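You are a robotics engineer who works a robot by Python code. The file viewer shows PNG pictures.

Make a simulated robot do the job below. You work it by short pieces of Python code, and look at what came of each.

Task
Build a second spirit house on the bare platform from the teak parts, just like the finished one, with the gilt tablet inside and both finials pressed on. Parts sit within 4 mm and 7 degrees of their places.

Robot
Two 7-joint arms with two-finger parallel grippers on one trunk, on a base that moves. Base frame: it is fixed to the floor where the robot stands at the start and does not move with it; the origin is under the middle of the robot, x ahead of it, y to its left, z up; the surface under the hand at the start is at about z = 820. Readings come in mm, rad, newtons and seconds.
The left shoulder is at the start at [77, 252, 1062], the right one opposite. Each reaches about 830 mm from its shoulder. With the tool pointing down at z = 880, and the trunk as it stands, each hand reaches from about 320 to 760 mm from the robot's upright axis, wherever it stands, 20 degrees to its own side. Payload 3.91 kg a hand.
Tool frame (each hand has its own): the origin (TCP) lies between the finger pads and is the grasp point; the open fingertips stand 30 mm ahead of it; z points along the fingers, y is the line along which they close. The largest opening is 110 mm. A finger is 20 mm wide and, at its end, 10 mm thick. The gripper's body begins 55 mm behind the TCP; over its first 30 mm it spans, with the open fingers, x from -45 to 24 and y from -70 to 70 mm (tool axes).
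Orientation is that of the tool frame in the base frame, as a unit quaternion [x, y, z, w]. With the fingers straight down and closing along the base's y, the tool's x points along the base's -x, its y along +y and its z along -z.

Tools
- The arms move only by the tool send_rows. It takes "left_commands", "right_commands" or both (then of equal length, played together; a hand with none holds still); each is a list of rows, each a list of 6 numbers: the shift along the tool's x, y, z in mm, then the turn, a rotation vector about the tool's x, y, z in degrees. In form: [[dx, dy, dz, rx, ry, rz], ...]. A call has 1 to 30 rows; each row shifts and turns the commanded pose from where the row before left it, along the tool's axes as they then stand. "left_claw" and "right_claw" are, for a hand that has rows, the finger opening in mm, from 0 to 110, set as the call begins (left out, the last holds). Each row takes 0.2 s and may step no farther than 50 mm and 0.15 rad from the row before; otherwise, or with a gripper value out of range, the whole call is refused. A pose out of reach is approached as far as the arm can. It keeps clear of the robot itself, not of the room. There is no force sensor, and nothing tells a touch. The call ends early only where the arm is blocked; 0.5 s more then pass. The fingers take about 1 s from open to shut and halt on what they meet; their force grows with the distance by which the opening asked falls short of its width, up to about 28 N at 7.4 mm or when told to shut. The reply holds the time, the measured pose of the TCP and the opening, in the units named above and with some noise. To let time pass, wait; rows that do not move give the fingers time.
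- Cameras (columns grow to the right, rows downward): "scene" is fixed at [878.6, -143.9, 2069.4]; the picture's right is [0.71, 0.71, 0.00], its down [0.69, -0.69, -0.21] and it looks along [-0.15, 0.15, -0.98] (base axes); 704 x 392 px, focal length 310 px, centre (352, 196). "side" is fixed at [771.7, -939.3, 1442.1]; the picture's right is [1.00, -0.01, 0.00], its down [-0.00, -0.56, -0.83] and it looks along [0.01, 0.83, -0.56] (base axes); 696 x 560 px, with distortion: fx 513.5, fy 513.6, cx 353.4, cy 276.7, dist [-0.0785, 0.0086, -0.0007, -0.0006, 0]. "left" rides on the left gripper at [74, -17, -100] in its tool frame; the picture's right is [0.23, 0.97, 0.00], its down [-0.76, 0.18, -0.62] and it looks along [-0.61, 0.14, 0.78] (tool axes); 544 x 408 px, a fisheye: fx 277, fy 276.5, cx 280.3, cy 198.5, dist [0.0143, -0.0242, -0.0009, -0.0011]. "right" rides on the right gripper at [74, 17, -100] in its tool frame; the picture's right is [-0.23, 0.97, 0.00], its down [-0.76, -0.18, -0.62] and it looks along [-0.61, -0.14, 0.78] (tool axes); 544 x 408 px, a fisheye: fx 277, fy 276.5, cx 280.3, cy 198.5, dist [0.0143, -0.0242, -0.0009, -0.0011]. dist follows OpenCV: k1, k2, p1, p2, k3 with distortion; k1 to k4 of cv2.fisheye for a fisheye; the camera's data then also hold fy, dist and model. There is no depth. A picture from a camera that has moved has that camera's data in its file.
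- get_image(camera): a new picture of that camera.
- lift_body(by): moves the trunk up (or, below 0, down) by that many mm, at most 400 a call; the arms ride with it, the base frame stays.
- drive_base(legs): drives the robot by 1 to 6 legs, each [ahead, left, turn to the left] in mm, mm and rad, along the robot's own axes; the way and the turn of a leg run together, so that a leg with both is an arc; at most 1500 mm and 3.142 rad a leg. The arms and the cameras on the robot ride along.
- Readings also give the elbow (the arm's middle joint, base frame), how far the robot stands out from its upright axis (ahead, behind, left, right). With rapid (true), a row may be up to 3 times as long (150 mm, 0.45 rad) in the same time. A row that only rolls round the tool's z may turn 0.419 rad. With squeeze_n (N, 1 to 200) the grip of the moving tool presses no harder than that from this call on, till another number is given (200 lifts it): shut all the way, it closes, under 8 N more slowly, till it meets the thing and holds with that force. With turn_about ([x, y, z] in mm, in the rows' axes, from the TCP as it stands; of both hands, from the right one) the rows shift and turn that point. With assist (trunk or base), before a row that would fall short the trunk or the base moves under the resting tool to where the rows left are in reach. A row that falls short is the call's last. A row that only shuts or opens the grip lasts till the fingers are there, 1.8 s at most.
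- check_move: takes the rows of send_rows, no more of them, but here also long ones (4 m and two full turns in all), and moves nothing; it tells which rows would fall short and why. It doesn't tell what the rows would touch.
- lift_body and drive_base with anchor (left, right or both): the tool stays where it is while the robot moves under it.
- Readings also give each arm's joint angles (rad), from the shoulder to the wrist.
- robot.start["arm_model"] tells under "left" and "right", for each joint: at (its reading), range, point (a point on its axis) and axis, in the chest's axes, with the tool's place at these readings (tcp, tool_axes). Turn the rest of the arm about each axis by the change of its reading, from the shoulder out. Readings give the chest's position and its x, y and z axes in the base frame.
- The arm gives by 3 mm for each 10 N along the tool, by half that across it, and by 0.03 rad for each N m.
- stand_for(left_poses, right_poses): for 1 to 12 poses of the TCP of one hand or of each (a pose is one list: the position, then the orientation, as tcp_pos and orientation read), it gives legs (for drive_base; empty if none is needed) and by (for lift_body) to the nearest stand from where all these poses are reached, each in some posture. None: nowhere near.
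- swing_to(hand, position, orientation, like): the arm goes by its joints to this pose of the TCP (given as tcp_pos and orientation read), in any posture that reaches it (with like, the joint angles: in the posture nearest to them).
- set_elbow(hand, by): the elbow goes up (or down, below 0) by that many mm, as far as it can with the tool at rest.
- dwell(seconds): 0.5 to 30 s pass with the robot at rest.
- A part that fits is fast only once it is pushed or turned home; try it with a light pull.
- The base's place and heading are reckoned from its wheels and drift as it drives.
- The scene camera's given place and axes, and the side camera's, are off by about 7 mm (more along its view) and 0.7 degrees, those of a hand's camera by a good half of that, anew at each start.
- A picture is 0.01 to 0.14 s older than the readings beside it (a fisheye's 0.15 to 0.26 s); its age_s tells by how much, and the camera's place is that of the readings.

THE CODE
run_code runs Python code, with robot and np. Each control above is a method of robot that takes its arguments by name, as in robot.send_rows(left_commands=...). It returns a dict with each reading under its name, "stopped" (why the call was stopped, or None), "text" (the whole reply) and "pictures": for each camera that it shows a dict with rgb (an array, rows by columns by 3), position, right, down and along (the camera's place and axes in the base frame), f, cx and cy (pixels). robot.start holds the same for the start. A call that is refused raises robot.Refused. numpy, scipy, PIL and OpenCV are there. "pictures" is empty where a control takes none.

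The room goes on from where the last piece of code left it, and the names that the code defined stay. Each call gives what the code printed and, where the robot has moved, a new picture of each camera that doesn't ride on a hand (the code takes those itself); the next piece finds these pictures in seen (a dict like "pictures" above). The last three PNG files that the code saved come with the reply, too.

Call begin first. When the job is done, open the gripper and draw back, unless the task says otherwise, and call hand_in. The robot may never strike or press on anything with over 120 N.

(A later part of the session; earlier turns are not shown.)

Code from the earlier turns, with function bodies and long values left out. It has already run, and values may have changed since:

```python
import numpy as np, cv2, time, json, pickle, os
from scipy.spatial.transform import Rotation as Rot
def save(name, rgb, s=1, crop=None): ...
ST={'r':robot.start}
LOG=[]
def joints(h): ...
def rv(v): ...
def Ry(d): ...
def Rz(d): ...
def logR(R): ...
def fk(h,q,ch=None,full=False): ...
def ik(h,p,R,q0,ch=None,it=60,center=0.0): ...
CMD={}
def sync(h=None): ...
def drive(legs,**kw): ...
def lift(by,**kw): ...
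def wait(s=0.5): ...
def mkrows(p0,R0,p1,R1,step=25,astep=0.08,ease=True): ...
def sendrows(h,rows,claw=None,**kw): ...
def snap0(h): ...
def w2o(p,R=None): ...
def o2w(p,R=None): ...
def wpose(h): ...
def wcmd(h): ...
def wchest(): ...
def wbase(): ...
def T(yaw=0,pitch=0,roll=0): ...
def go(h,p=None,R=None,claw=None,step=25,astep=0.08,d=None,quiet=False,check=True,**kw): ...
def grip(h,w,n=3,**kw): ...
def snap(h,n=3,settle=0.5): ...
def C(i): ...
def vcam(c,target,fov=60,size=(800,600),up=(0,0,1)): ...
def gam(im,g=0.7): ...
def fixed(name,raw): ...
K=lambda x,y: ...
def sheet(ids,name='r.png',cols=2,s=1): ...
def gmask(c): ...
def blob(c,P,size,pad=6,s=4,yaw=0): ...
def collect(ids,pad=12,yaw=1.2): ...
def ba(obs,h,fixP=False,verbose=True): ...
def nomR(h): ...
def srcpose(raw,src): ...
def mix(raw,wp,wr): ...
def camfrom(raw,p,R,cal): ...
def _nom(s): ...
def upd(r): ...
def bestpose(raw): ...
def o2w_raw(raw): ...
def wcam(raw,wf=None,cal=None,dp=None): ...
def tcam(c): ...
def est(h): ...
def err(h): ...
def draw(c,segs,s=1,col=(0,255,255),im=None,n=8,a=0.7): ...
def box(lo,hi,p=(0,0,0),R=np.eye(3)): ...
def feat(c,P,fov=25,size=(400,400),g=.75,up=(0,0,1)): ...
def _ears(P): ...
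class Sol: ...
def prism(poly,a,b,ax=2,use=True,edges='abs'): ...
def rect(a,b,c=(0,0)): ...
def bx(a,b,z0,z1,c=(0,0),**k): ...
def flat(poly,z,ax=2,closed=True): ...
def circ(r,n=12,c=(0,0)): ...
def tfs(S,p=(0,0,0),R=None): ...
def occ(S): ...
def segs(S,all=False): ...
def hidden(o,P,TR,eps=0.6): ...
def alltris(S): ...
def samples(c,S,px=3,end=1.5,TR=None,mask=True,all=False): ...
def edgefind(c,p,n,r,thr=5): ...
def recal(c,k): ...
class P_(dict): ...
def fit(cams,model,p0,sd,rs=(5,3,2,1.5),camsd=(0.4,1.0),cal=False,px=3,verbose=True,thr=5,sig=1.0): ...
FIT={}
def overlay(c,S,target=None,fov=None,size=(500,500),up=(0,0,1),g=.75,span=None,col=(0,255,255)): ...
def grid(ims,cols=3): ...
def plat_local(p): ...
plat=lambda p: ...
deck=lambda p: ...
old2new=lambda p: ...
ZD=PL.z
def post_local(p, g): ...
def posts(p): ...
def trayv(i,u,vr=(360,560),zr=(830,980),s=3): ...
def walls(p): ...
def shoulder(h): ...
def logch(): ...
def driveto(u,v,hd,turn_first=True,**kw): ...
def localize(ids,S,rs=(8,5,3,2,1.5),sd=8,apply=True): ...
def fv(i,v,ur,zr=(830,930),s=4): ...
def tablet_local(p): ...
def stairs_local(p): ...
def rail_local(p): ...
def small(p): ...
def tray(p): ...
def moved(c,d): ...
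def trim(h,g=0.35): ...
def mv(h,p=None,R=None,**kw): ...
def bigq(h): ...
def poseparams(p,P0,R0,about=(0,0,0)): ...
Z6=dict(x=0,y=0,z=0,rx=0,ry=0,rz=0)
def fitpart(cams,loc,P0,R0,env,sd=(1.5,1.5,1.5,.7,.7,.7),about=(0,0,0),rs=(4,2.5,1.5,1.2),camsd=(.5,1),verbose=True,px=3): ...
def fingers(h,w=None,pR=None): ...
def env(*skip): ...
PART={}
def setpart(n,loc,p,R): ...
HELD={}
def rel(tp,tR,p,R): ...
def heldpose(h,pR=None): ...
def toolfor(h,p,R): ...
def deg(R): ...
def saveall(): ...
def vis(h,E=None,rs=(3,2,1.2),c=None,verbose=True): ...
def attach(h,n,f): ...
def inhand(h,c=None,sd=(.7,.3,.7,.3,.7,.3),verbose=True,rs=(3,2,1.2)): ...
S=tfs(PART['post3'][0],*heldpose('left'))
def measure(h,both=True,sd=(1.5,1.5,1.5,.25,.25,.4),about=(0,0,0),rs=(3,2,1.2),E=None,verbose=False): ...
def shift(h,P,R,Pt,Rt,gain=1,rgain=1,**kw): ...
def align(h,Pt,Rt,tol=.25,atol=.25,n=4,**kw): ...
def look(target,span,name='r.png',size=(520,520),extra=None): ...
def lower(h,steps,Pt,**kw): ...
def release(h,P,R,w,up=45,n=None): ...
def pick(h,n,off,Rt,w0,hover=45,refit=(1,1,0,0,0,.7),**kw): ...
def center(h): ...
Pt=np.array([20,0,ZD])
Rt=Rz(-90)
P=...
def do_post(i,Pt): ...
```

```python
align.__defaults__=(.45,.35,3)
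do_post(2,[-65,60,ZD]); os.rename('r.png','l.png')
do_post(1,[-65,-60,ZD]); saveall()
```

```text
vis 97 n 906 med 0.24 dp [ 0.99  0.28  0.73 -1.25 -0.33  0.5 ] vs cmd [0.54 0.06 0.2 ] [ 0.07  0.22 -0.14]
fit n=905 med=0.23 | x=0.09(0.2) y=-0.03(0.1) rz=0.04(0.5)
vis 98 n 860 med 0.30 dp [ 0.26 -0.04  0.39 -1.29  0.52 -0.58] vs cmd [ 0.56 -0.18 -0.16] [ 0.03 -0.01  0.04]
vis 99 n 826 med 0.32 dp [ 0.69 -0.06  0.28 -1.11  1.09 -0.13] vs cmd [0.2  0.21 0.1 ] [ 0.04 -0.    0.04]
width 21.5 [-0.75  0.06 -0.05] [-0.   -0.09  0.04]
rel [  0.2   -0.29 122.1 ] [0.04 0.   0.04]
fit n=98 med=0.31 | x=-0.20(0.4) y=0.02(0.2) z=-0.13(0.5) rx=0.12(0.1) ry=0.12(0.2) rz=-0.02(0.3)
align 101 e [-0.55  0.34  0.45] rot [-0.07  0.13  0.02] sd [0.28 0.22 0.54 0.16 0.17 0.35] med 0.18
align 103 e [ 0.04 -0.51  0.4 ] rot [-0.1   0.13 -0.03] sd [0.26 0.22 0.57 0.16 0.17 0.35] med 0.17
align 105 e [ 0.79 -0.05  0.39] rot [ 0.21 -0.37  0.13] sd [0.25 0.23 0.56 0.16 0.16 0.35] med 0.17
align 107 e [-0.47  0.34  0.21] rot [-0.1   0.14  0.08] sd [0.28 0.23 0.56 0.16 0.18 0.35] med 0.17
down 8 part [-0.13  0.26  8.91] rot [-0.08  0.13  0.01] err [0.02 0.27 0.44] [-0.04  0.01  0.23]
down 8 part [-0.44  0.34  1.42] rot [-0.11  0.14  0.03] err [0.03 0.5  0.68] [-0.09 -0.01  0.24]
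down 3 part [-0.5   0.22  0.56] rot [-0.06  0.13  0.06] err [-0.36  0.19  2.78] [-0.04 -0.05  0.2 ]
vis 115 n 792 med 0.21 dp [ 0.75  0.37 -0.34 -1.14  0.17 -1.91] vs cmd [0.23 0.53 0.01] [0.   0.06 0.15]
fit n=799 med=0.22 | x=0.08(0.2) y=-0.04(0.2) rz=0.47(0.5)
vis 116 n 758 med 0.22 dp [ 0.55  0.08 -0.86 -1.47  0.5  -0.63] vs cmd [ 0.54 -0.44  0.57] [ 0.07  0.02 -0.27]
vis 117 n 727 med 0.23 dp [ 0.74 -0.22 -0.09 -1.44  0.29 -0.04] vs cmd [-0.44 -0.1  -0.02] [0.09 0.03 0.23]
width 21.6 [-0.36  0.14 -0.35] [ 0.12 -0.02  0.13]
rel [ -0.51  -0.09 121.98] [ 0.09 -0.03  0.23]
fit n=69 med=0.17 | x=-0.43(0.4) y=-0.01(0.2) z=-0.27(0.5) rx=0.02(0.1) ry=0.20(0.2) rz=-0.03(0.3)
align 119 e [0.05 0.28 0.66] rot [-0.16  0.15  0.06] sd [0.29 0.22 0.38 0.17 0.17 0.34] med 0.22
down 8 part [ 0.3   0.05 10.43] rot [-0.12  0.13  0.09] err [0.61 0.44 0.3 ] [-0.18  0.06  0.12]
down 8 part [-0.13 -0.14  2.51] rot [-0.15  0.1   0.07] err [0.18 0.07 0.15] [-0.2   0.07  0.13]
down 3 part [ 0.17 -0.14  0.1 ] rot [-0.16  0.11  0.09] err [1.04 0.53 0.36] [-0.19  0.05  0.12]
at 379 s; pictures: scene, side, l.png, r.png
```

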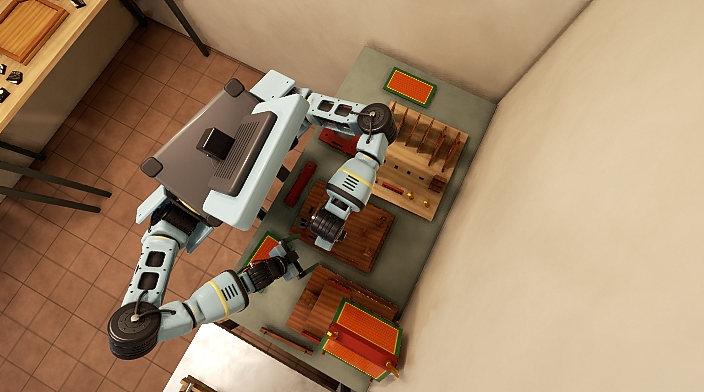

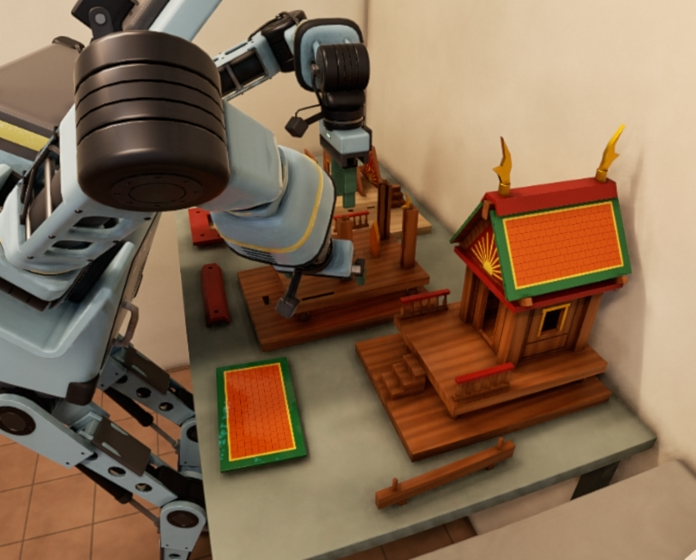

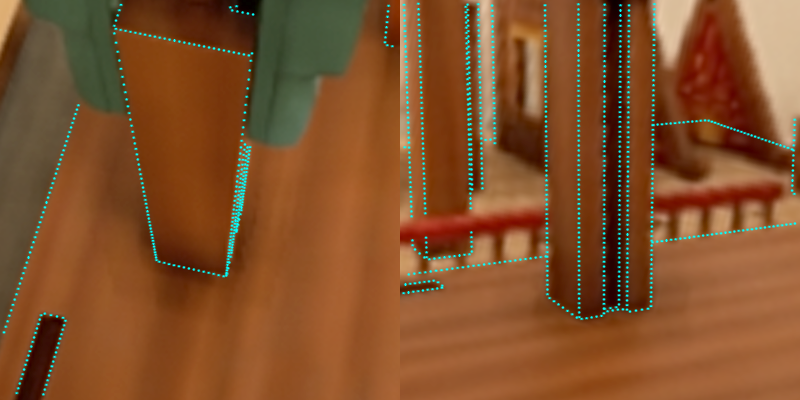

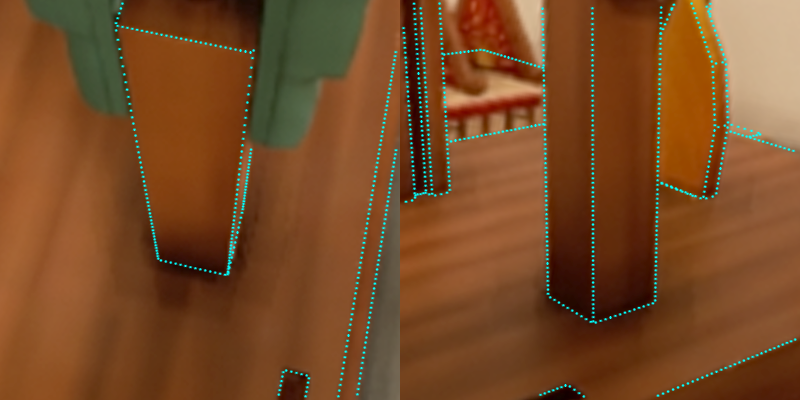

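```python
mv('right',[-150,-170,1075],T(-302,42))
mv('left',[0,0,1100],T(0),claw=110); a=snap('left'); b=snap('right')
mv('left',[0,20,1100],T(90)); c=snap('left')
mv('left',[-10,20,1100],T(180)); d=snap('left')
def fitposts(cams,verbose=True):
    ns=['post%d'%i for i in range(4)]; p0={};sd={}
    for n in ns:
        for k,s in zip(Z6,(.4,.4,.3,.4,.4,1.5)): p0[n+k]=0; sd[n+k]=s
    def poses(p): return {n:poseparams(P_({k:p[n+k] for k in Z6}),PART[n][1],PART[n][2]) for n in ns}
    E=env(*ns)
    p=fit(cams,lambda p:sum([tfs(PART[n][0],*v) for n,v in poses(p).items()],[])+E,p0,sd,rs=(2.5,1.5,1.2),camsd=(.6,1.2),verbose=False)
    for n,(P,R) in poses(p).items():
        print(n,P-[0,0,ZD],'top',P+R@[0,0,124.5]-[0,0,ZD],deg(R))
    print(FIT['med']); return poses(p)
pp=fitposts([a,b,c,d])
look([0,0,1000],230,size=(420,420))
```

```text
post0 [ 64.87 -60.18   0.14] top [ 64.91 -60.51 124.64] [0.15 0.02 0.23]
post1 [-64.97 -60.13   0.2 ] top [-65.17 -60.31 124.7 ] [ 0.09 -0.09  0.44]
post2 [-65.18  60.19   0.  ] top [-65.47  60.44 124.5 ] [-0.11 -0.14 -0.02]
post3 [64.87 59.81  0.03] top [ 64.85  59.73 124.53] [ 0.04 -0.01  0.08]
0.1689425421198057
at 393 s; pictures: scene, side, r.png
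```

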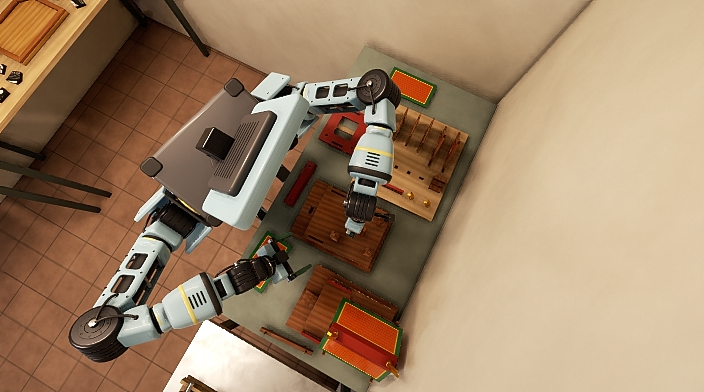

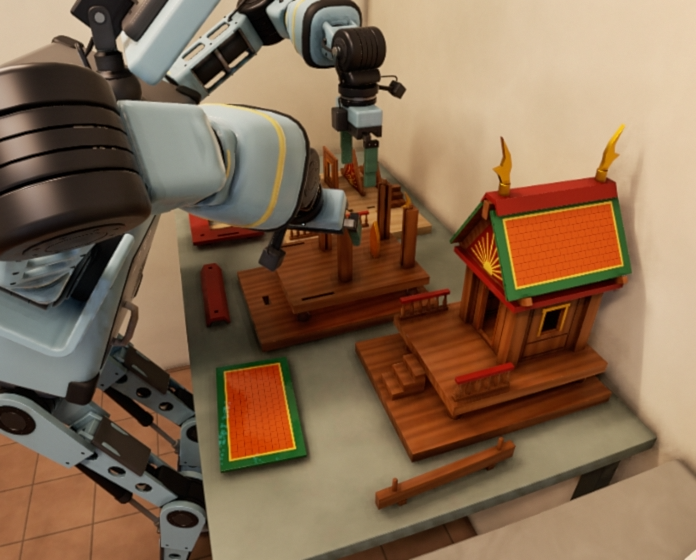

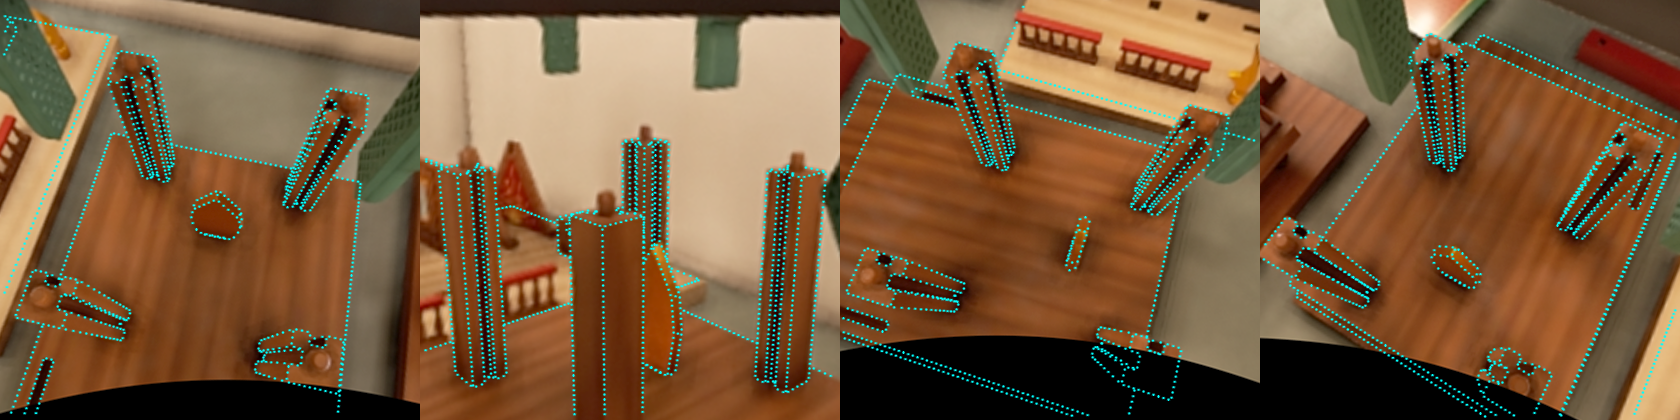

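```python
def get_wall(i):
    n='wall%d'%i; P=PART[n][1]
    mv('left',[P[0],250,1110],T(90),claw=28); 
    f=pick('left',n,[0,0,3],T(90),26,hover=45,refit=(1,1,0,0,.3,.5))
    go('left',d=[0,0,26],step=5,quiet=True); go('left',d=[0,0,120],quiet=True); center('left')
    return f
f=get_wall(1)
mv('left',[0,300,1190]); mv('left',[65,0,1185],T(90))
a=snap('left'); b=snap('right'); S=tfs([bx(6,107,-123,0)],*heldpose('left'))
save('r.png',np.hstack([overlay(a,S+env(),[65,0,1090],span=200,size=(600,600)),overlay(b,S+env(),[65,0,1070],span=150,size=(600,600))]))
```

```text
vis 131 n 607 med 0.26 dp [ 0.1   0.64 -0.09 -0.55 -0.6  -0.73] vs cmd [ 0.77  1.28 -0.36] [-0.19  0.04  0.02]
fit n=609 med=0.22 | x=0.24(0.1) y=0.40(0.4) ry=0.19(0.2) rz=0.11(0.1)
vis 132 n 647 med 0.21 dp [ 0.37  0.98 -0.11 -0.39  0.7  -0.19] vs cmd [ 0.11  0.34 -0.4 ] [ 0.19  0.1  -0.1 ]
vis 133 n 646 med 0.20 dp [ 0.4   1.41  1.34 -0.3   0.59 -0.01] vs cmd [ 0.52 -0.48  0.96] [ 0.2   0.12 -0.13]
width 5.5 [-1.39 -2.22 -0.84] [ 0.12 -0.05 -0.03]
rel [-0.46  0.51  3.97] [ 0.12  0.2  -0.13]
Traceback (most recent call last):
  File "code44", line 9, in <module>
    mv('left',[0,300,1190]); mv('left',[65,0,1185],T(90))
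                             ~~^^^^^^^^^^^^^^^^^^^^^^^^^^
RuntimeError: left hand would fall short: row 7, 8 (row 7: joint 2 at its end (1 is at the shoulder); short by 33.0 mm and 0.0 rad; another posture of the arm reaches the last pose; with assist the robot looks for a place from which the rows are in reach)
at 414 s; pictures: scene, side
```

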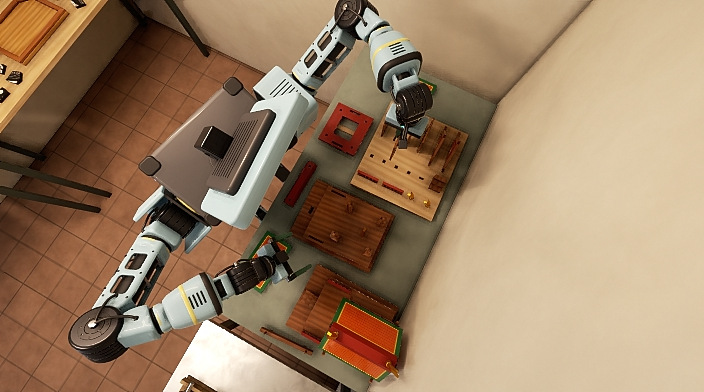

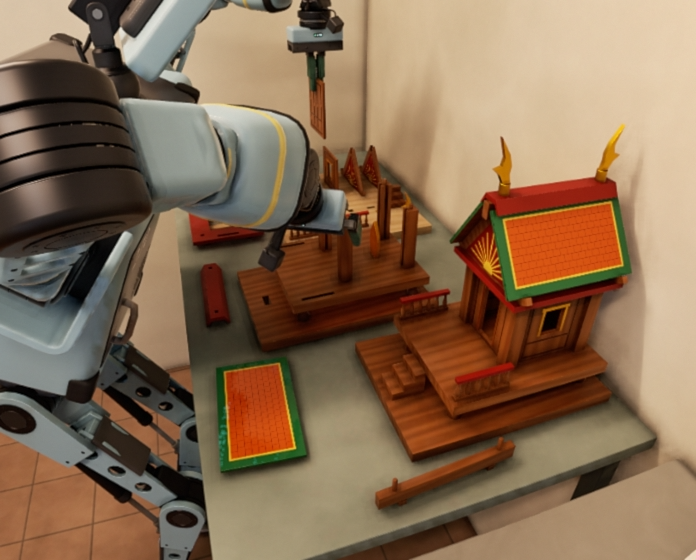

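```python
bigq('left'); print(wpose('left')[0],wchest()[0],shoulder('left'))
for r in LOG[-40::4]: print(np.array(r['left_joint angles']),o2w(r['left_tcp_pos']),o2w(r['left_elbow']),r['chest position'][2])
q0=np.array([2.28,0.63,-1.61,1.61,-1.38,1.67,-0.3])
for P in ([0,300,1190],[65,0,1185],[65,0,1150]):
    print(ik('left',*w2o(P,T(90)),q0,center=.05))
```

```text
l q [ 0.27  2.19  0.47  1.81 -0.92  1.63 -0.84] elbow [-243.56  483.63 1343.4 ]
[  -2.14  299.39 1189.  ] [-456.83   10.59 1154.6 ] [-373.74  249.18 1145.9 ]
[ 2.3   1.46 -1.8   2.17 -1.52  1.59 -2.17] [-28.26 311.58 972.2 ] [-225.99  549.56 1150.8 ] 1150.9
[ 2.29  1.47 -1.8   2.18 -1.54  1.58 -2.16] [-28.58 312.75 963.3 ] [-226.55  548.27 1150.8 ] 1150.9
[ 2.64  1.12 -1.51  2.03 -1.03  1.98 -1.84] [ -65.58  229.01 1189.8 ] [-162.49  488.26 1242.9 ] 1151.9
[ 2.37  0.34 -1.71  1.81 -1.26  1.48 -1.44] [ -65.82  -58.84 1038.2 ] [ -54.48  248.52 1248.5 ] 1150.9
[ 2.35  0.34 -1.72  1.82 -1.29  1.46 -1.43] [ -65.47  -60.24 1022.3 ] [ -51.1   249.65 1240.2 ] 1150.9
[ 2.46  0.33 -1.66  1.75 -1.17  1.55 -1.47] [ -67.29  -60.87 1089.8 ] [ -65.68  248.37 1273.5 ] 1148.8
[ 2.43  0.49 -1.67  1.69 -1.21  1.62 -1.69] [  -0.74    0.96 1099.3 ] [ -64.91  301.72 1259.9 ] 1151.8
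[ 2.68  0.5  -1.97  1.76 -1.02  1.43  1.36] [  -9.54   18.55 1099.5 ] [ -96.55  315.98 1318.8 ] 1151.3
[ 2.48  1.77 -1.92  1.96 -1.62  1.69 -1.11] [-28.53 467.64 956.1 ] [-314.22  579.02 1112.2 ] 1147.1
[ 2.46  1.77 -1.92  1.96 -1.62  1.67 -1.11] [-30.05 464.89 950.6 ] [-315.7   576.05 1112.4 ] 1147.1
(array([ 2.73,  1.19, -1.72,  1.81, -1.18,  2.  , -0.62]), np.float64(2.7847474288855413e-13), np.float64(5.381802379154883e-16))
(array([ 2.53,  0.36, -1.69,  1.25, -1.14,  1.78, -0.4 ]), np.float64(3.2155493553843715e-13), np.float64(4.743595949244608e-16))
(array([ 2.47,  0.4 , -1.68,  1.33, -1.19,  1.73, -0.36]), np.float64(3.06111178766429e-13), np.float64(2.407352685468774e-16))
at 414 s; pictures: none, as the robot has not moved
```

```python
def simswing(h,q1,tip=[0,0,130]):
    q0=joints(h)
    for t in np.linspace(0,1,7):
        p,R,pts,ax=fk(h,q0+(q1-q0)*t,full=True); p,R=o2w(p,R)
        print('%.2f'%t,p,'tip',p+R@tip,'elbow',o2w(pts[3]))
q1,e1,e2=ik('left',*w2o([30,280,1190],T(90)),q0,center=.05); print(q1,e1); simswing('left',q1)
```

```text
[ 2.68  1.1  -1.72  1.7  -1.2   1.97 -0.65] 2.3437142008433856e-13
0.00 [  -0.9   299.39 1188.22] tip [  -1.17  299.68 1058.22] elbow [-243.23  486.03 1342.28]
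0.17 [ -19.53  390.32 1184.08] tip [ -15.01  373.46 1055.26] elbow [-297.3   539.19 1293.38]
0.33 [ -28.21  425.63 1148.08] tip [ -25.08  388.46 1023.54] elbow [-309.64  567.35 1225.62]
0.50 [ -15.54  407.57 1115.09] tip [-19.47 356.84 995.46] elbow [-280.56  569.19 1170.59]
0.67 [   7.06  358.38 1110.18] tip [ -5.04 308.83 990.6 ] elbow [-227.81  549.75 1153.48]
0.83 [  24.48  307.68 1137.22] tip [  11.97  276.26 1011.69] elbow [-179.2   518.32 1183.53]
1.00 [  30.  280. 1190.] tip [  30.  280. 1060.] elbow [-161.61  484.88 1251.46]
at 414 s; pictures: none, as the robot has not moved
```

```python
def swing(h,p,R,like):
    po,Ro=w2o(p,R)
    r=upd(robot.swing_to(hand=h,position=[float(x) for x in po],orientation=[float(x) for x in Rot.from_matrix(Ro).as_quat()],like=[float(x) for x in like]))
    sync(h); CMD[h]=w2o(*est(h)); print('swing',r['stopped'],wpose(h)[0]); bigq(h)
mv('left',[30,260,1215])
try: swing('left',[60,230,1200],T(90),q1)
except Exception as e: print(e)
print(ST['r']['left_opening'])
```

```text
it found no way there; nothing moved
5.5
at 416 s; pictures: scene, side
```

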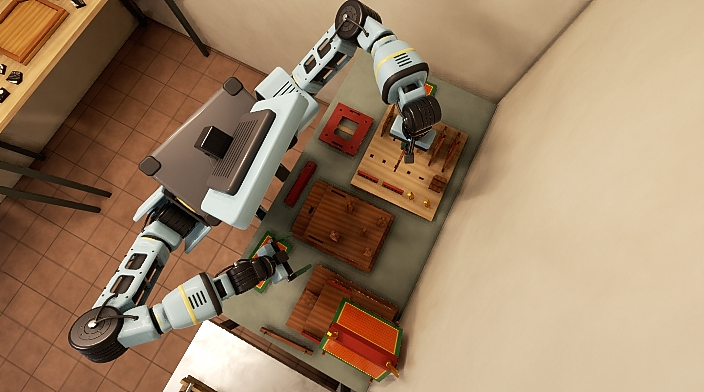

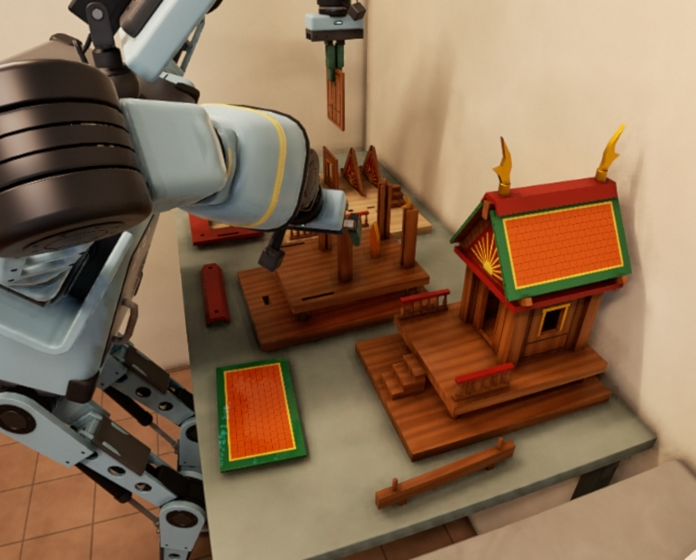

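```python
q0=joints('left'); bigq('left'); p0=wpose('left')[0]
cor=np.array([[x,0,z] for x in(-58,58) for z in(128,)])
res=[]
for P in ([40,280,1150],[40,280,1130],[100,250,1150],[120,250,1130],[60,350,1150],[60,200,1150],[-50,300,1150],[100,200,1160],[130,280,1160]):
  for qs in ([2.6,1.1,-1.7,1.7,-1.2,1.9,-.6],[2.2,1.0,-1.3,1.7,-1.4,1.9,-.6],[2.9,.8,-2.0,1.7,-.9,1.7,-.4]):
    q1,e1,e2=ik('left',*w2o(P,T(90)),qs)
    if e1>1 or e2>.01: continue
    ps=[o2w(*fk('left',q0+(q1-q0)*t)) for t in np.linspace(0,1,21)]
    sink=min(P[2],p0[2])-min(p[2] for p,R in ps); cs_=np.concatenate([p+cor@R.T for p,R in ps])
    print(P,q1,'sink %.0f'%sink,'low %.0f'%cs_[:,2].min(),'low over walls %.0f'%min([999*2]+list(cs_[cs_[:,1]>390,2])))
```

```text
l q [ 0.13  2.35  0.56  1.65 -0.83  1.62 -0.87] elbow [-221.63  440.35 1370.8 ]
[40, 280, 1150] [ 2.59  1.13 -1.71  1.74 -1.26  1.9  -0.66] sink 60 low 952 low over walls 953
[40, 280, 1150] [ 2.51  1.13 -1.6   1.74 -1.29  1.93 -0.65] sink 57 low 955 low over walls 957
[40, 280, 1150] [ 2.88  1.08 -2.1   1.74 -1.16  1.76 -0.71] sink 72 low 941 low over walls 950
[40, 280, 1130] [ 2.56  1.15 -1.73  1.78 -1.28  1.86 -0.66] sink 50 low 942 low over walls 944
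[40, 280, 1130] [ 2.23  1.14 -1.3   1.78 -1.38  2.   -0.62] sink 40 low 953 low over walls 953
[40, 280, 1130] [ 2.86  1.1  -2.12  1.78 -1.18  1.72 -0.7 ] sink 61 low 931 low over walls 942
[100, 250, 1150] [ 2.53  0.95 -1.73  1.49 -1.3   1.85 -0.76] sink 84 low 929 low over walls 933
[100, 250, 1150] [ 2.45  0.95 -1.61  1.49 -1.34  1.9  -0.74] sink 80 low 932 low over walls 933
[100, 250, 1150] [ 2.76  0.9  -2.09  1.49 -1.15  1.7  -0.81] sink 97 low 918 low over walls 938
[120, 250, 1130] [ 2.49  0.92 -1.75  1.43 -1.32  1.81 -0.8 ] sink 81 low 911 low over walls 918
[120, 250, 1130] [ 2.23  0.92 -1.34  1.43 -1.5   1.97 -0.77] sink 71 low 922 low over walls 922
[120, 250, 1130] [ 2.7   0.87 -2.1   1.43 -1.16  1.66 -0.85] sink 94 low 901 low over walls 925
[60, 350, 1150] [ 2.6   1.21 -1.72  1.62 -1.35  1.95 -0.88] sink 61 low 951 low over walls 951
[60, 350, 1150] [ 2.51  1.22 -1.61  1.62 -1.37  1.98 -0.87] sink 56 low 955 low over walls 955
[60, 350, 1150] [ 2.9   1.17 -2.12  1.62 -1.25  1.83 -0.91] sink 76 low 935 low over walls 935
[60, 200, 1150] [ 2.55  0.92 -1.72  1.65 -1.23  1.82 -0.55] sink 74 low 940 low over walls 959
[60, 200, 1150] [ 2.43  0.92 -1.55  1.65 -1.29  1.89 -0.53] sink 71 low 943 low over walls 953
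[60, 200, 1150] [ 2.79  0.87 -2.07  1.65 -1.09  1.66 -0.62] sink 82 low 934 low over walls 959
[-50, 300, 1150] [ 2.68  1.33 -1.67  2.06 -1.15  1.97 -0.5 ] sink 34 low 978 low over walls 980
[-50, 300, 1150] [ 2.74  1.33 -1.73  2.06 -1.15  1.95 -0.5 ] sink 36 low 976 low over walls 978
[-50, 300, 1150] [ 2.94  1.31 -1.97  2.06 -1.13  1.9  -0.53] sink 41 low 970 low over walls 975
[100, 200, 1160] [ 2.53  0.84 -1.72  1.45 -1.26  1.83 -0.67] sink 95 low 929 low over walls 938
[100, 200, 1160] [ 2.45  0.84 -1.6   1.45 -1.31  1.89 -0.66] sink 92 low 932 low over walls 942
[100, 200, 1160] [ 2.74  0.79 -2.06  1.45 -1.1   1.68 -0.74] sink 105 low 922 low over walls 950
[130, 280, 1160] [ 2.52  0.92 -1.73  1.31 -1.34  1.88 -0.91] sink 101 low 922 low over walls 922
[130, 280, 1160] [ 2.45  0.93 -1.62  1.31 -1.39  1.92 -0.9 ] sink 96 low 926 low over walls 926
[130, 280, 1160] [ 2.73  0.88 -2.09  1.31 -1.17  1.74 -0.96] sink 117 low 908 low over walls 919
at 416 s; pictures: none, as the robot has not moved
```

```python
mv('left',[-60,360,1160]); bigq('left')
def options(h,targets,seeds,R,cor):
    q0=joints(h); p0=wpose(h)[0]; out=[]
    for P in targets:
        for qs in seeds:
            q1,e1,e2=ik(h,*w2o(P,R),qs)
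            if e1>1 or e2>.01: continue
            ps=[o2w(*fk(h,q0+(q1-q0)*t)) for t in np.linspace(0,1,21)]
            sink=min(P[2],p0[2])-min(p[2] for p,_ in ps); cs_=np.concatenate([p+cor@R_.T for p,R_ in ps])
            print(P,q1,'sink %.0f'%sink,'box',cs_.min(0),cs_.max(0)); out.append((P,q1))
    return out
op=options('left',[[-60,330,1150],[-60,280,1150]],[[2.6,1.3,-1.6,2,-1.2,1.9,-.6],[2.9,1.3,-1.9,2,-1.2,1.9,-.6]],T(90),cor)
```

```text
l q [ 0.68  1.93  0.2   2.03 -1.05  1.78 -0.8 ] elbow [-291.41  545.93 1270.8 ]
[-60, 330, 1150] [ 2.92  1.41 -1.89  2.07 -1.16  1.99 -0.58] sink 34 box [-87.1  262.54 978.97] [ -60.    430.67 1032.35]
[-60, 330, 1150] [ 2.93  1.41 -1.9   2.07 -1.16  1.99 -0.58] sink 34 box [-87.1  262.32 978.78] [ -60.    430.63 1032.35]
[-60, 280, 1150] [ 2.63  1.3  -1.6   2.1  -1.13  1.96 -0.42] sink 35 box [-84.73 219.28 978.07] [ -60.    422.02 1032.35]
[-60, 280, 1150] [ 2.9   1.29 -1.9   2.1  -1.1   1.89 -0.46] sink 39 box [-83.43 211.01 972.57] [ -60.    421.6  1032.35]
at 418 s; pictures: scene, side
```

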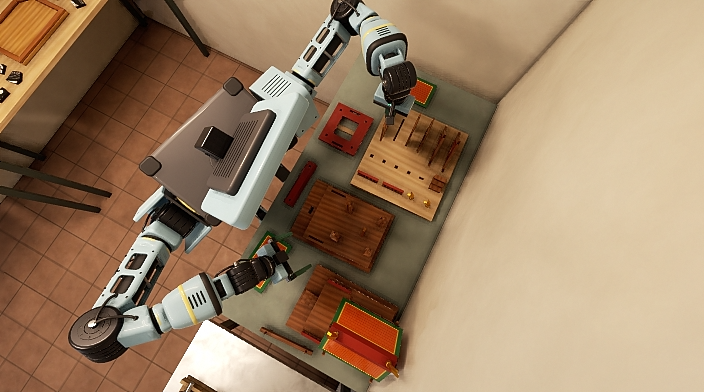

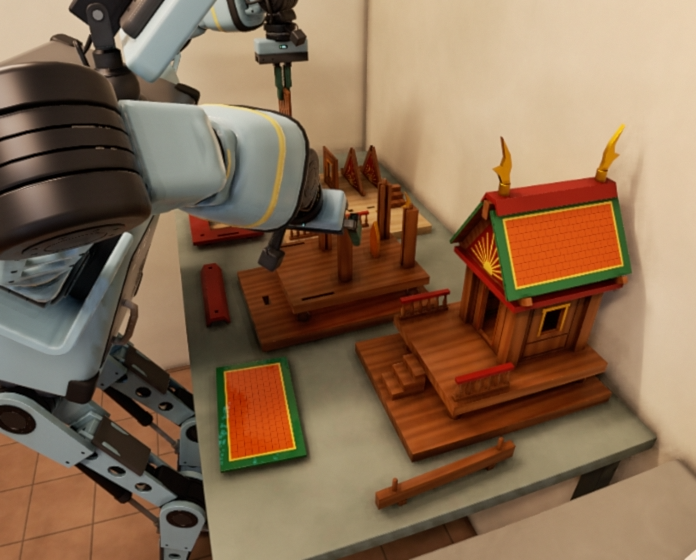

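```python
swing('left',[-60,280,1155],T(90),op[2][1]); print(ST['r']['left_opening'])
mv('left',[0,180,1175],T(90)); mv('left',[65,0,1175],T(90)); bigq('left')
a=snap('left'); b=snap('right'); S=tfs([bx(6,107,-123,0)],*heldpose('left'))
save('r.png',np.hstack([overlay(a,S+env(),[65,0,1090],span=200,size=(600,600)),overlay(b,S+env(),[65,0,1070],span=150,size=(600,600))]))
```

```text
Traceback (most recent call last):
  File "code50", line 2, in <module>
    swing('left',[-60,280,1155],T(90),op[2][1]); print(ST['r']['left_opening'])
    ~~~~~^^^^^^^^^^^^^^^^^^^^^^^^^^^^^^^^^^^^^^
  File "code47", line 4, in swing
    r=upd(robot.swing_to(hand=h,position=[float(x) for x in po],orientation=[float(x) for x in Rot.from_matrix(Ro).as_quat()],like=[float(x) for x in like]))
          ~~~~~~~~~~~~~~^^^^^^^^^^^^^^^^^^^^^^^^^^^^^^^^^^^^^^^^^^^^^^^^^^^^^^^^^^^^^^^^^^^^^^^^^^^^^^^^^^^^^^^^^^^^^^^^^^^^^^^^^^^^^^^^^^^^^^^^^^^^^^^^^^^^
Refused: it found no way there; nothing moved
at 418 s; pictures: scene, side
```

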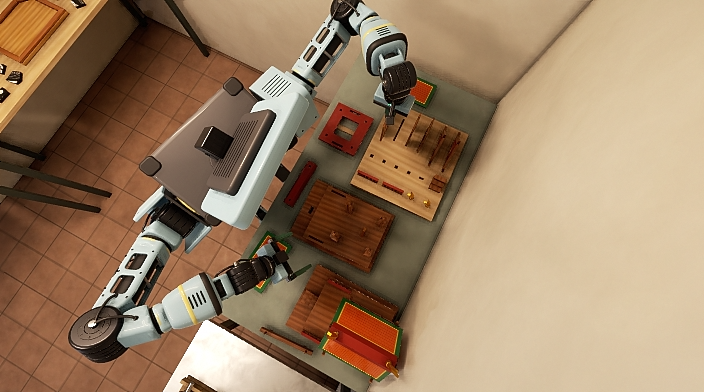

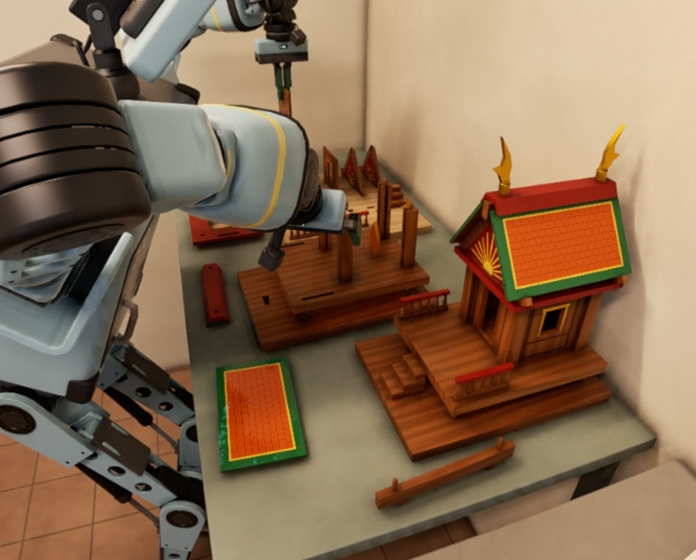

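```python
def elbow(h,by):
    r=upd(robot.set_elbow(hand=h,by=float(by))); print('elbow',r['stopped'],*err(h)); bigq(h)
mv('left',[-35,467,1130]); bigq('left')
elbow('left',-120)
```

```text
l q [ 0.96  1.96 -0.29  1.83 -1.18  1.72 -1.18] elbow [-325.14  557.33 1264.9 ]
elbow None [ 0.39  0.25 -0.25] [ 0.04 -0.04  0.06]
l q [ 1.28  1.71 -0.36  1.82 -1.35  1.99 -1.09] elbow [-295.56  571.2  1188.5 ]
at 420 s; pictures: scene, side
```

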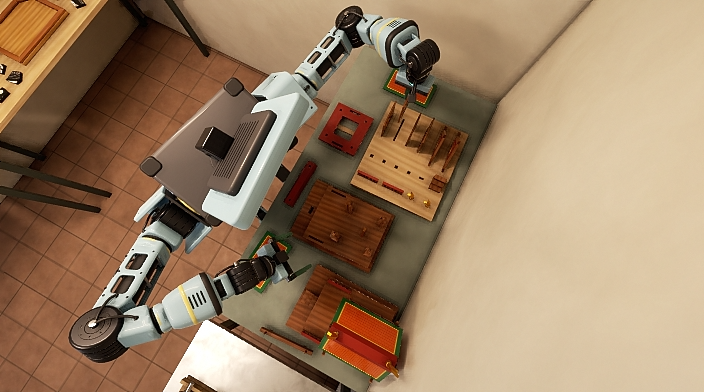

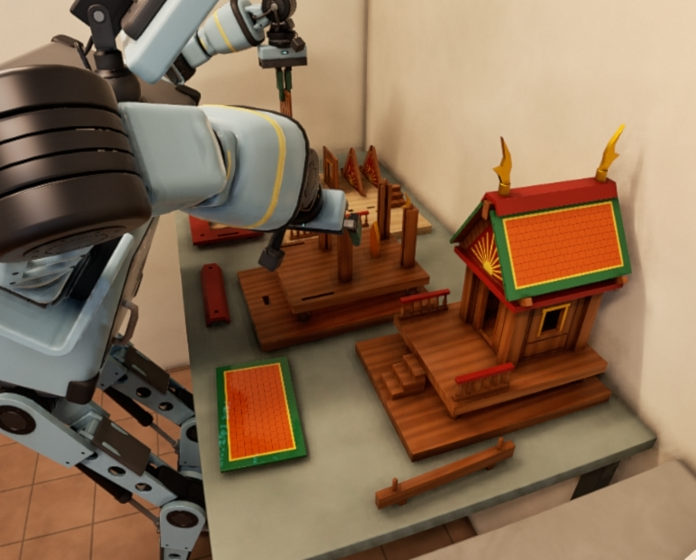

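```python
mv('left',[-15,467,1125],Ry(-18)@T(90)); bigq('left')
elbow('left',-70)
mv('left',[30,400,1120]); bigq('left')
mv('left',[50,320,1120]); bigq('left')
```

```text
l q [ 1.37  1.92 -0.6   1.97 -1.37  1.52 -1.13] elbow [-348.66  573.26 1229.7 ]
elbow None [ 0.05  0.33 -0.86] [ 0.    0.26 -0.04]
l q [ 2.    1.76 -1.04  1.97 -1.51  1.76 -1.09] elbow [-320.7   576.03 1159.9 ]
l q [ 1.96  1.54 -1.01  1.95 -1.58  1.79 -0.92] elbow [-249.51  559.23 1162.1 ]
l q [ 1.97  1.32 -1.02  1.97 -1.63  1.84 -0.71] elbow [-186.82  525.71 1159.2 ]
at 427 s; pictures: scene, side
```

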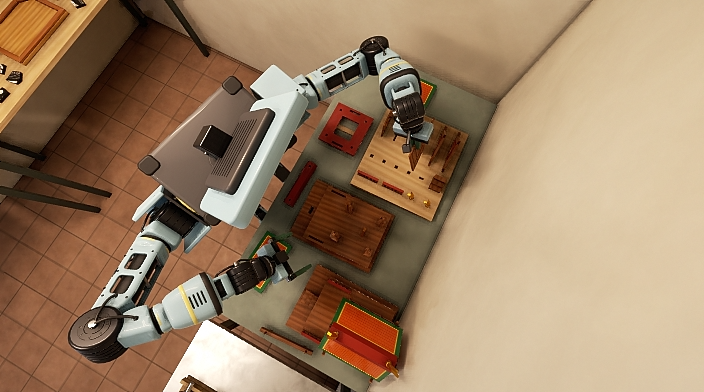

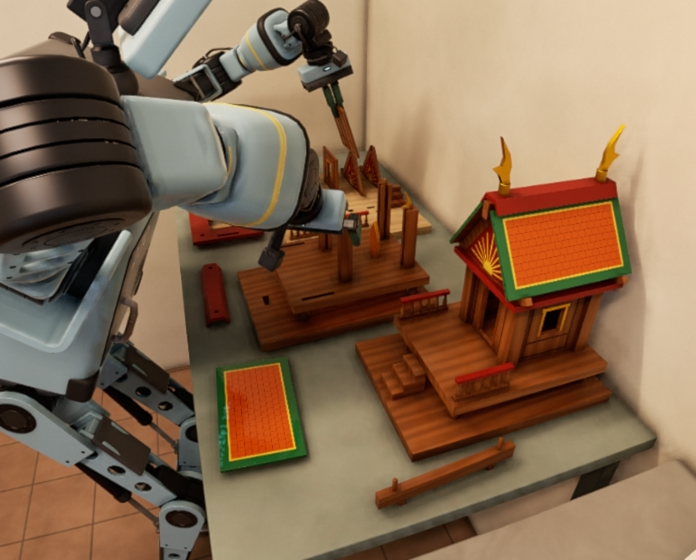

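```python
mv('left',[50,220,1160],T(90)); bigq('left'); mv('left',[65,130,1175],T(90)); mv('left',[65,0,1175],T(90)); bigq('left')
a=snap('left'); b=snap('right'); S=tfs([bx(6,107,-123,0)],*heldpose('left'))
save('r.png',np.hstack([overlay(a,S+env(),[65,0,1090],span=200,size=(600,600)),overlay(b,S+env(),[65,0,1070],span=170,size=(600,600))]))
```

```text
l q [ 2.34  0.96 -1.35  1.68 -1.32  2.02 -0.52] elbow [-109.2   443.02 1210.5 ]
l q [ 2.48  0.38 -1.62  1.27 -1.2   1.8  -0.38] elbow [ -68.1   264.21 1283.8 ]
at 433 s; pictures: scene, side, r.png
```

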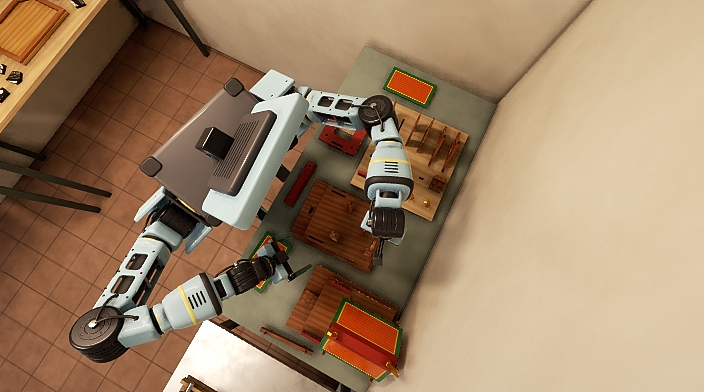

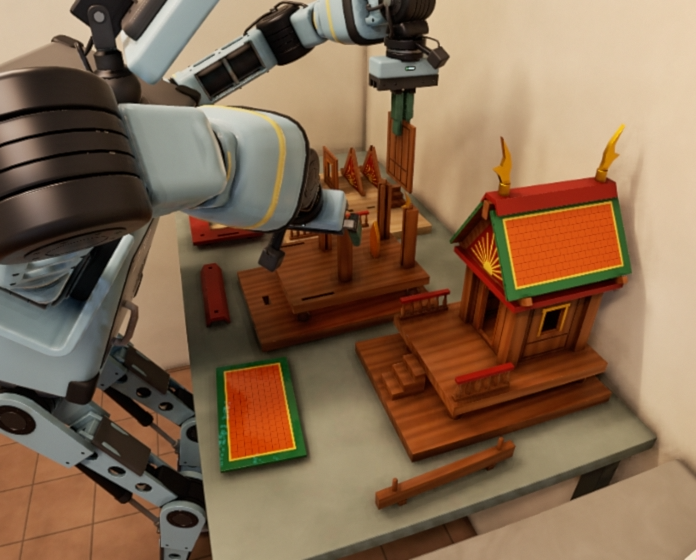

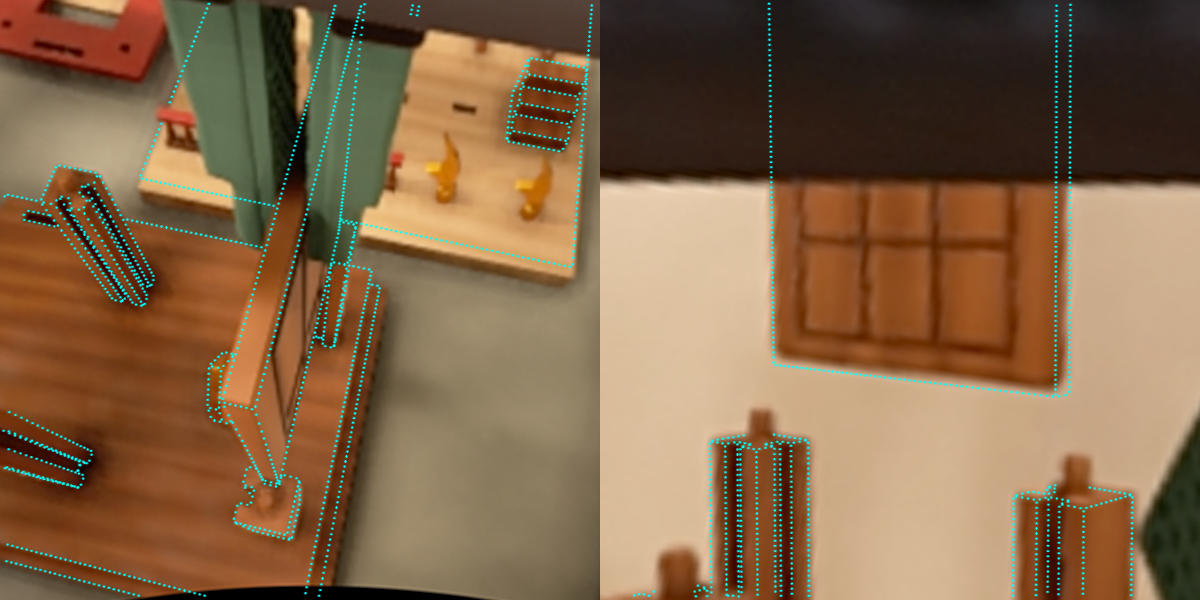

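```python
P0_,R0_=heldpose('left',(a['tp'],a['tR'])); E=env()+fingers('left',pR=(a['tp'],a['tR']))[:2]
p=fit([a,b],lambda p:tfs([bx(6,107,-p.H,0)],*poseparams(p,P0_,R0_))+E,dict(Z6,H=121),dict(x=1,y=1,z=.7,rx=.4,ry=.3,rz=.3,H=3),rs=(3,2,1.2),camsd=(.8,1.3))
WH=p.H
def rebase_wall(h):
    n,p,R=HELD[h]; w=117 if n in('wall0','wall3') else 107
    PART[n]=([bx(6,w,0,WH)],)+PART[n][1:]; HELD[h]=(n,p+R@[0,0,-WH],R)
rebase_wall('left')
Pt=np.array([65,0,ZD]); Rt=np.eye(3)
go('left',*toolfor('left',Pt+[0,0,139],Rt),quiet=True,step=8)
P,R=align('left',Pt+[0,0,139],Rt,sd=(1.5,1.5,1.5,.4,.25,.3))
look(Pt+[0,0,130],170)
```

```text
fit n=1703 med=0.20 | x=-0.77(0.3) y=0.83(0.3) z=0.05(0.7) rx=-0.03(0.2) ry=0.07(0.1) rz=-0.12(0.2) H=121.62(0.8)
align 136 e [0.23 0.32 1.37] rot [-0.08 -0.02  0.1 ] sd [0.26 0.36 0.4  0.2  0.12 0.22] med 0.18
at 435 s; pictures: scene, side, r.png
```

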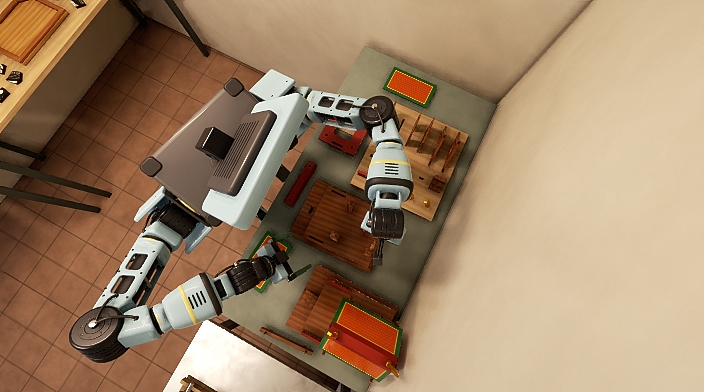

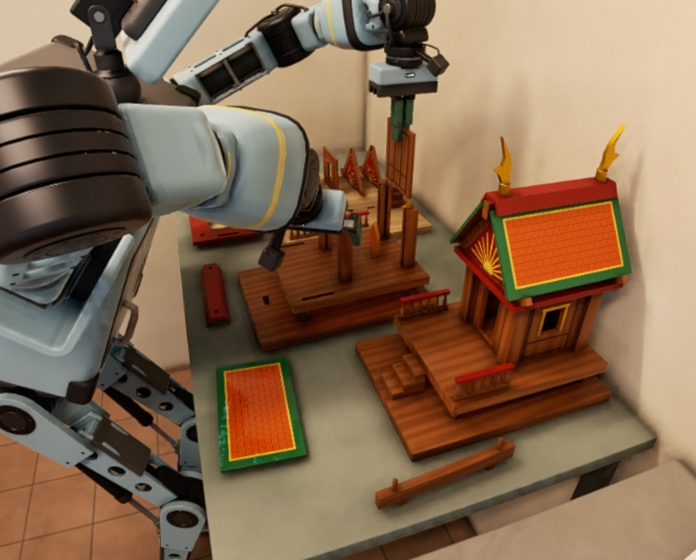

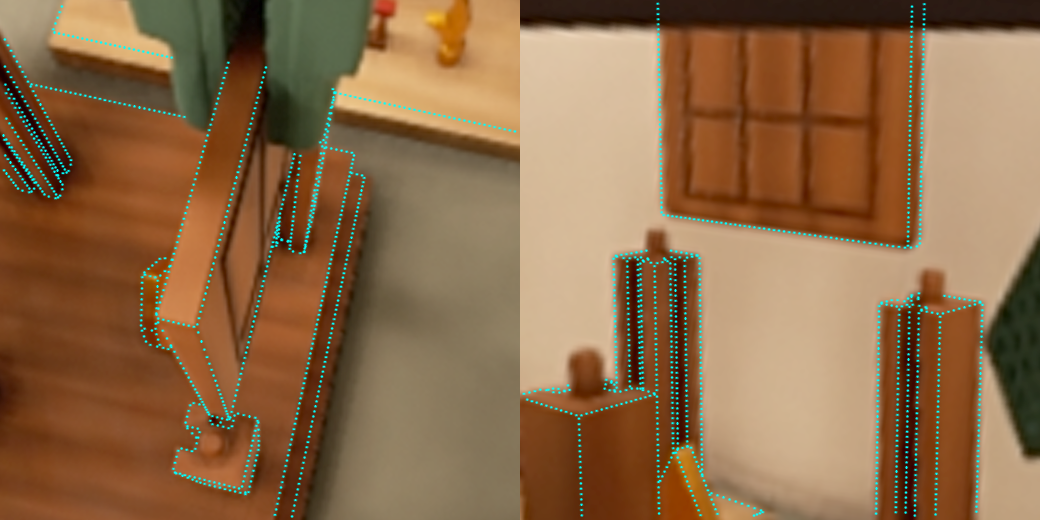

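```python
kw=dict(sd=(1.5,1.5,1.5,.4,.25,.3))
P,R=lower('left',[12],Pt,**kw)
if np.abs(P[:2]-Pt[:2]).max()<.6: P,R=lower('left',[8],Pt,**kw)
look(Pt+[0,0,130],170)
```

```text
down 12 part [ -0.04   0.43 127.07] rot [-0.08  0.    0.1 ] err [ 0.75 -0.22  0.37] [ 0.09 -0.06  0.16]
down 8 part [  0.07   0.4  118.95] rot [-0.08  0.01  0.1 ] err [ 0.47 -0.19  0.46] [ 0.08 -0.06  0.2 ]
at 439 s; pictures: scene, side, r.png
```

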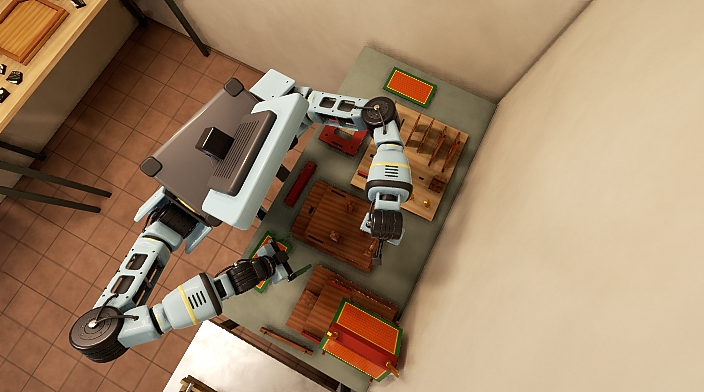

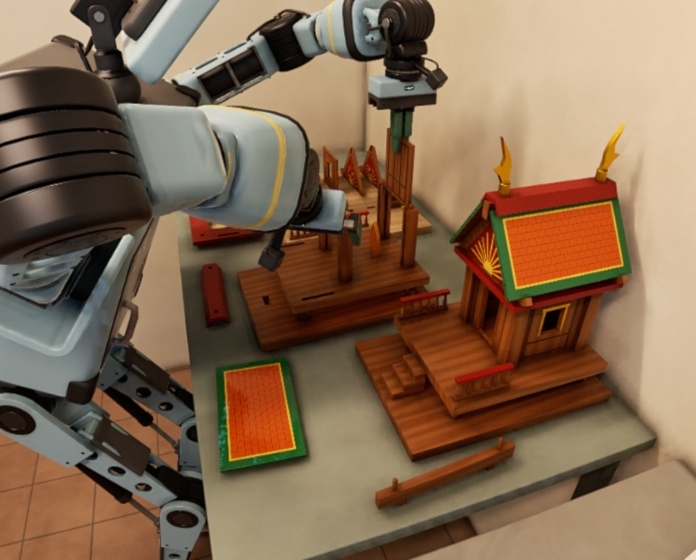

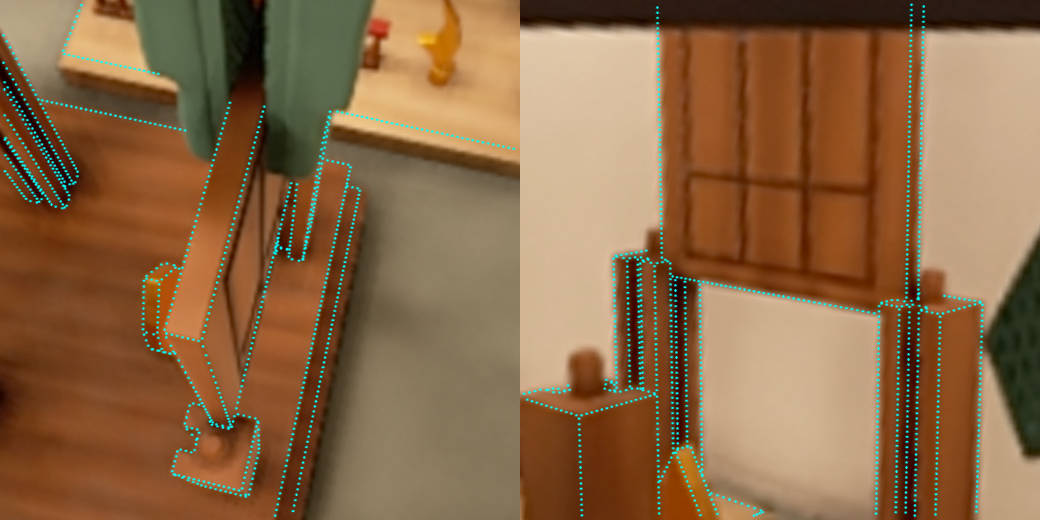

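```python
def slide(h,P,Pt,steps,**kw):
    for dz in steps:
        z0=P[2]; dz=min(dz,z0-Pt[2]+1.0)
        go(h,d=[0,0,-dz],step=4,quiet=True,check=False); P,R=measure(h,**kw)
        print('down %.1f'%dz,'part',P-Pt,'rot',deg(R),'err',*err(h))
        if P[2]-Pt[2]<.8: break
        assert abs(z0-dz-P[2])<2.5,'lags'
    return P,R
P,R=slide('left',P,Pt,[20,40,40,30],**kw)
look(Pt+[0,0,70],200)
```

```text
down 20.0 part [ 0.43  0.95 99.14] rot [-0.08 -0.17  0.08] err [ 0.48  0.9  -0.3 ] [ 0.09 -0.03  0.21]
down 40.0 part [ 0.44  1.25 58.8 ] rot [-0.01 -0.26  0.08] err [-0.84  1.53 -0.29] [ 0.02 -0.11  0.24]
down 40.0 part [-0.54  1.15 19.4 ] rot [-0.03  0.1   0.25] err [-1.26  1.49 -0.3 ] [ 0.   -0.06  0.23]
down 20.4 part [-0.29  1.31  0.51] rot [-0.02 -0.16  0.3 ] err [-0.52  1.51  1.98] [-0.   -0.22  0.32]
at 451 s; pictures: scene, side, r.png
```

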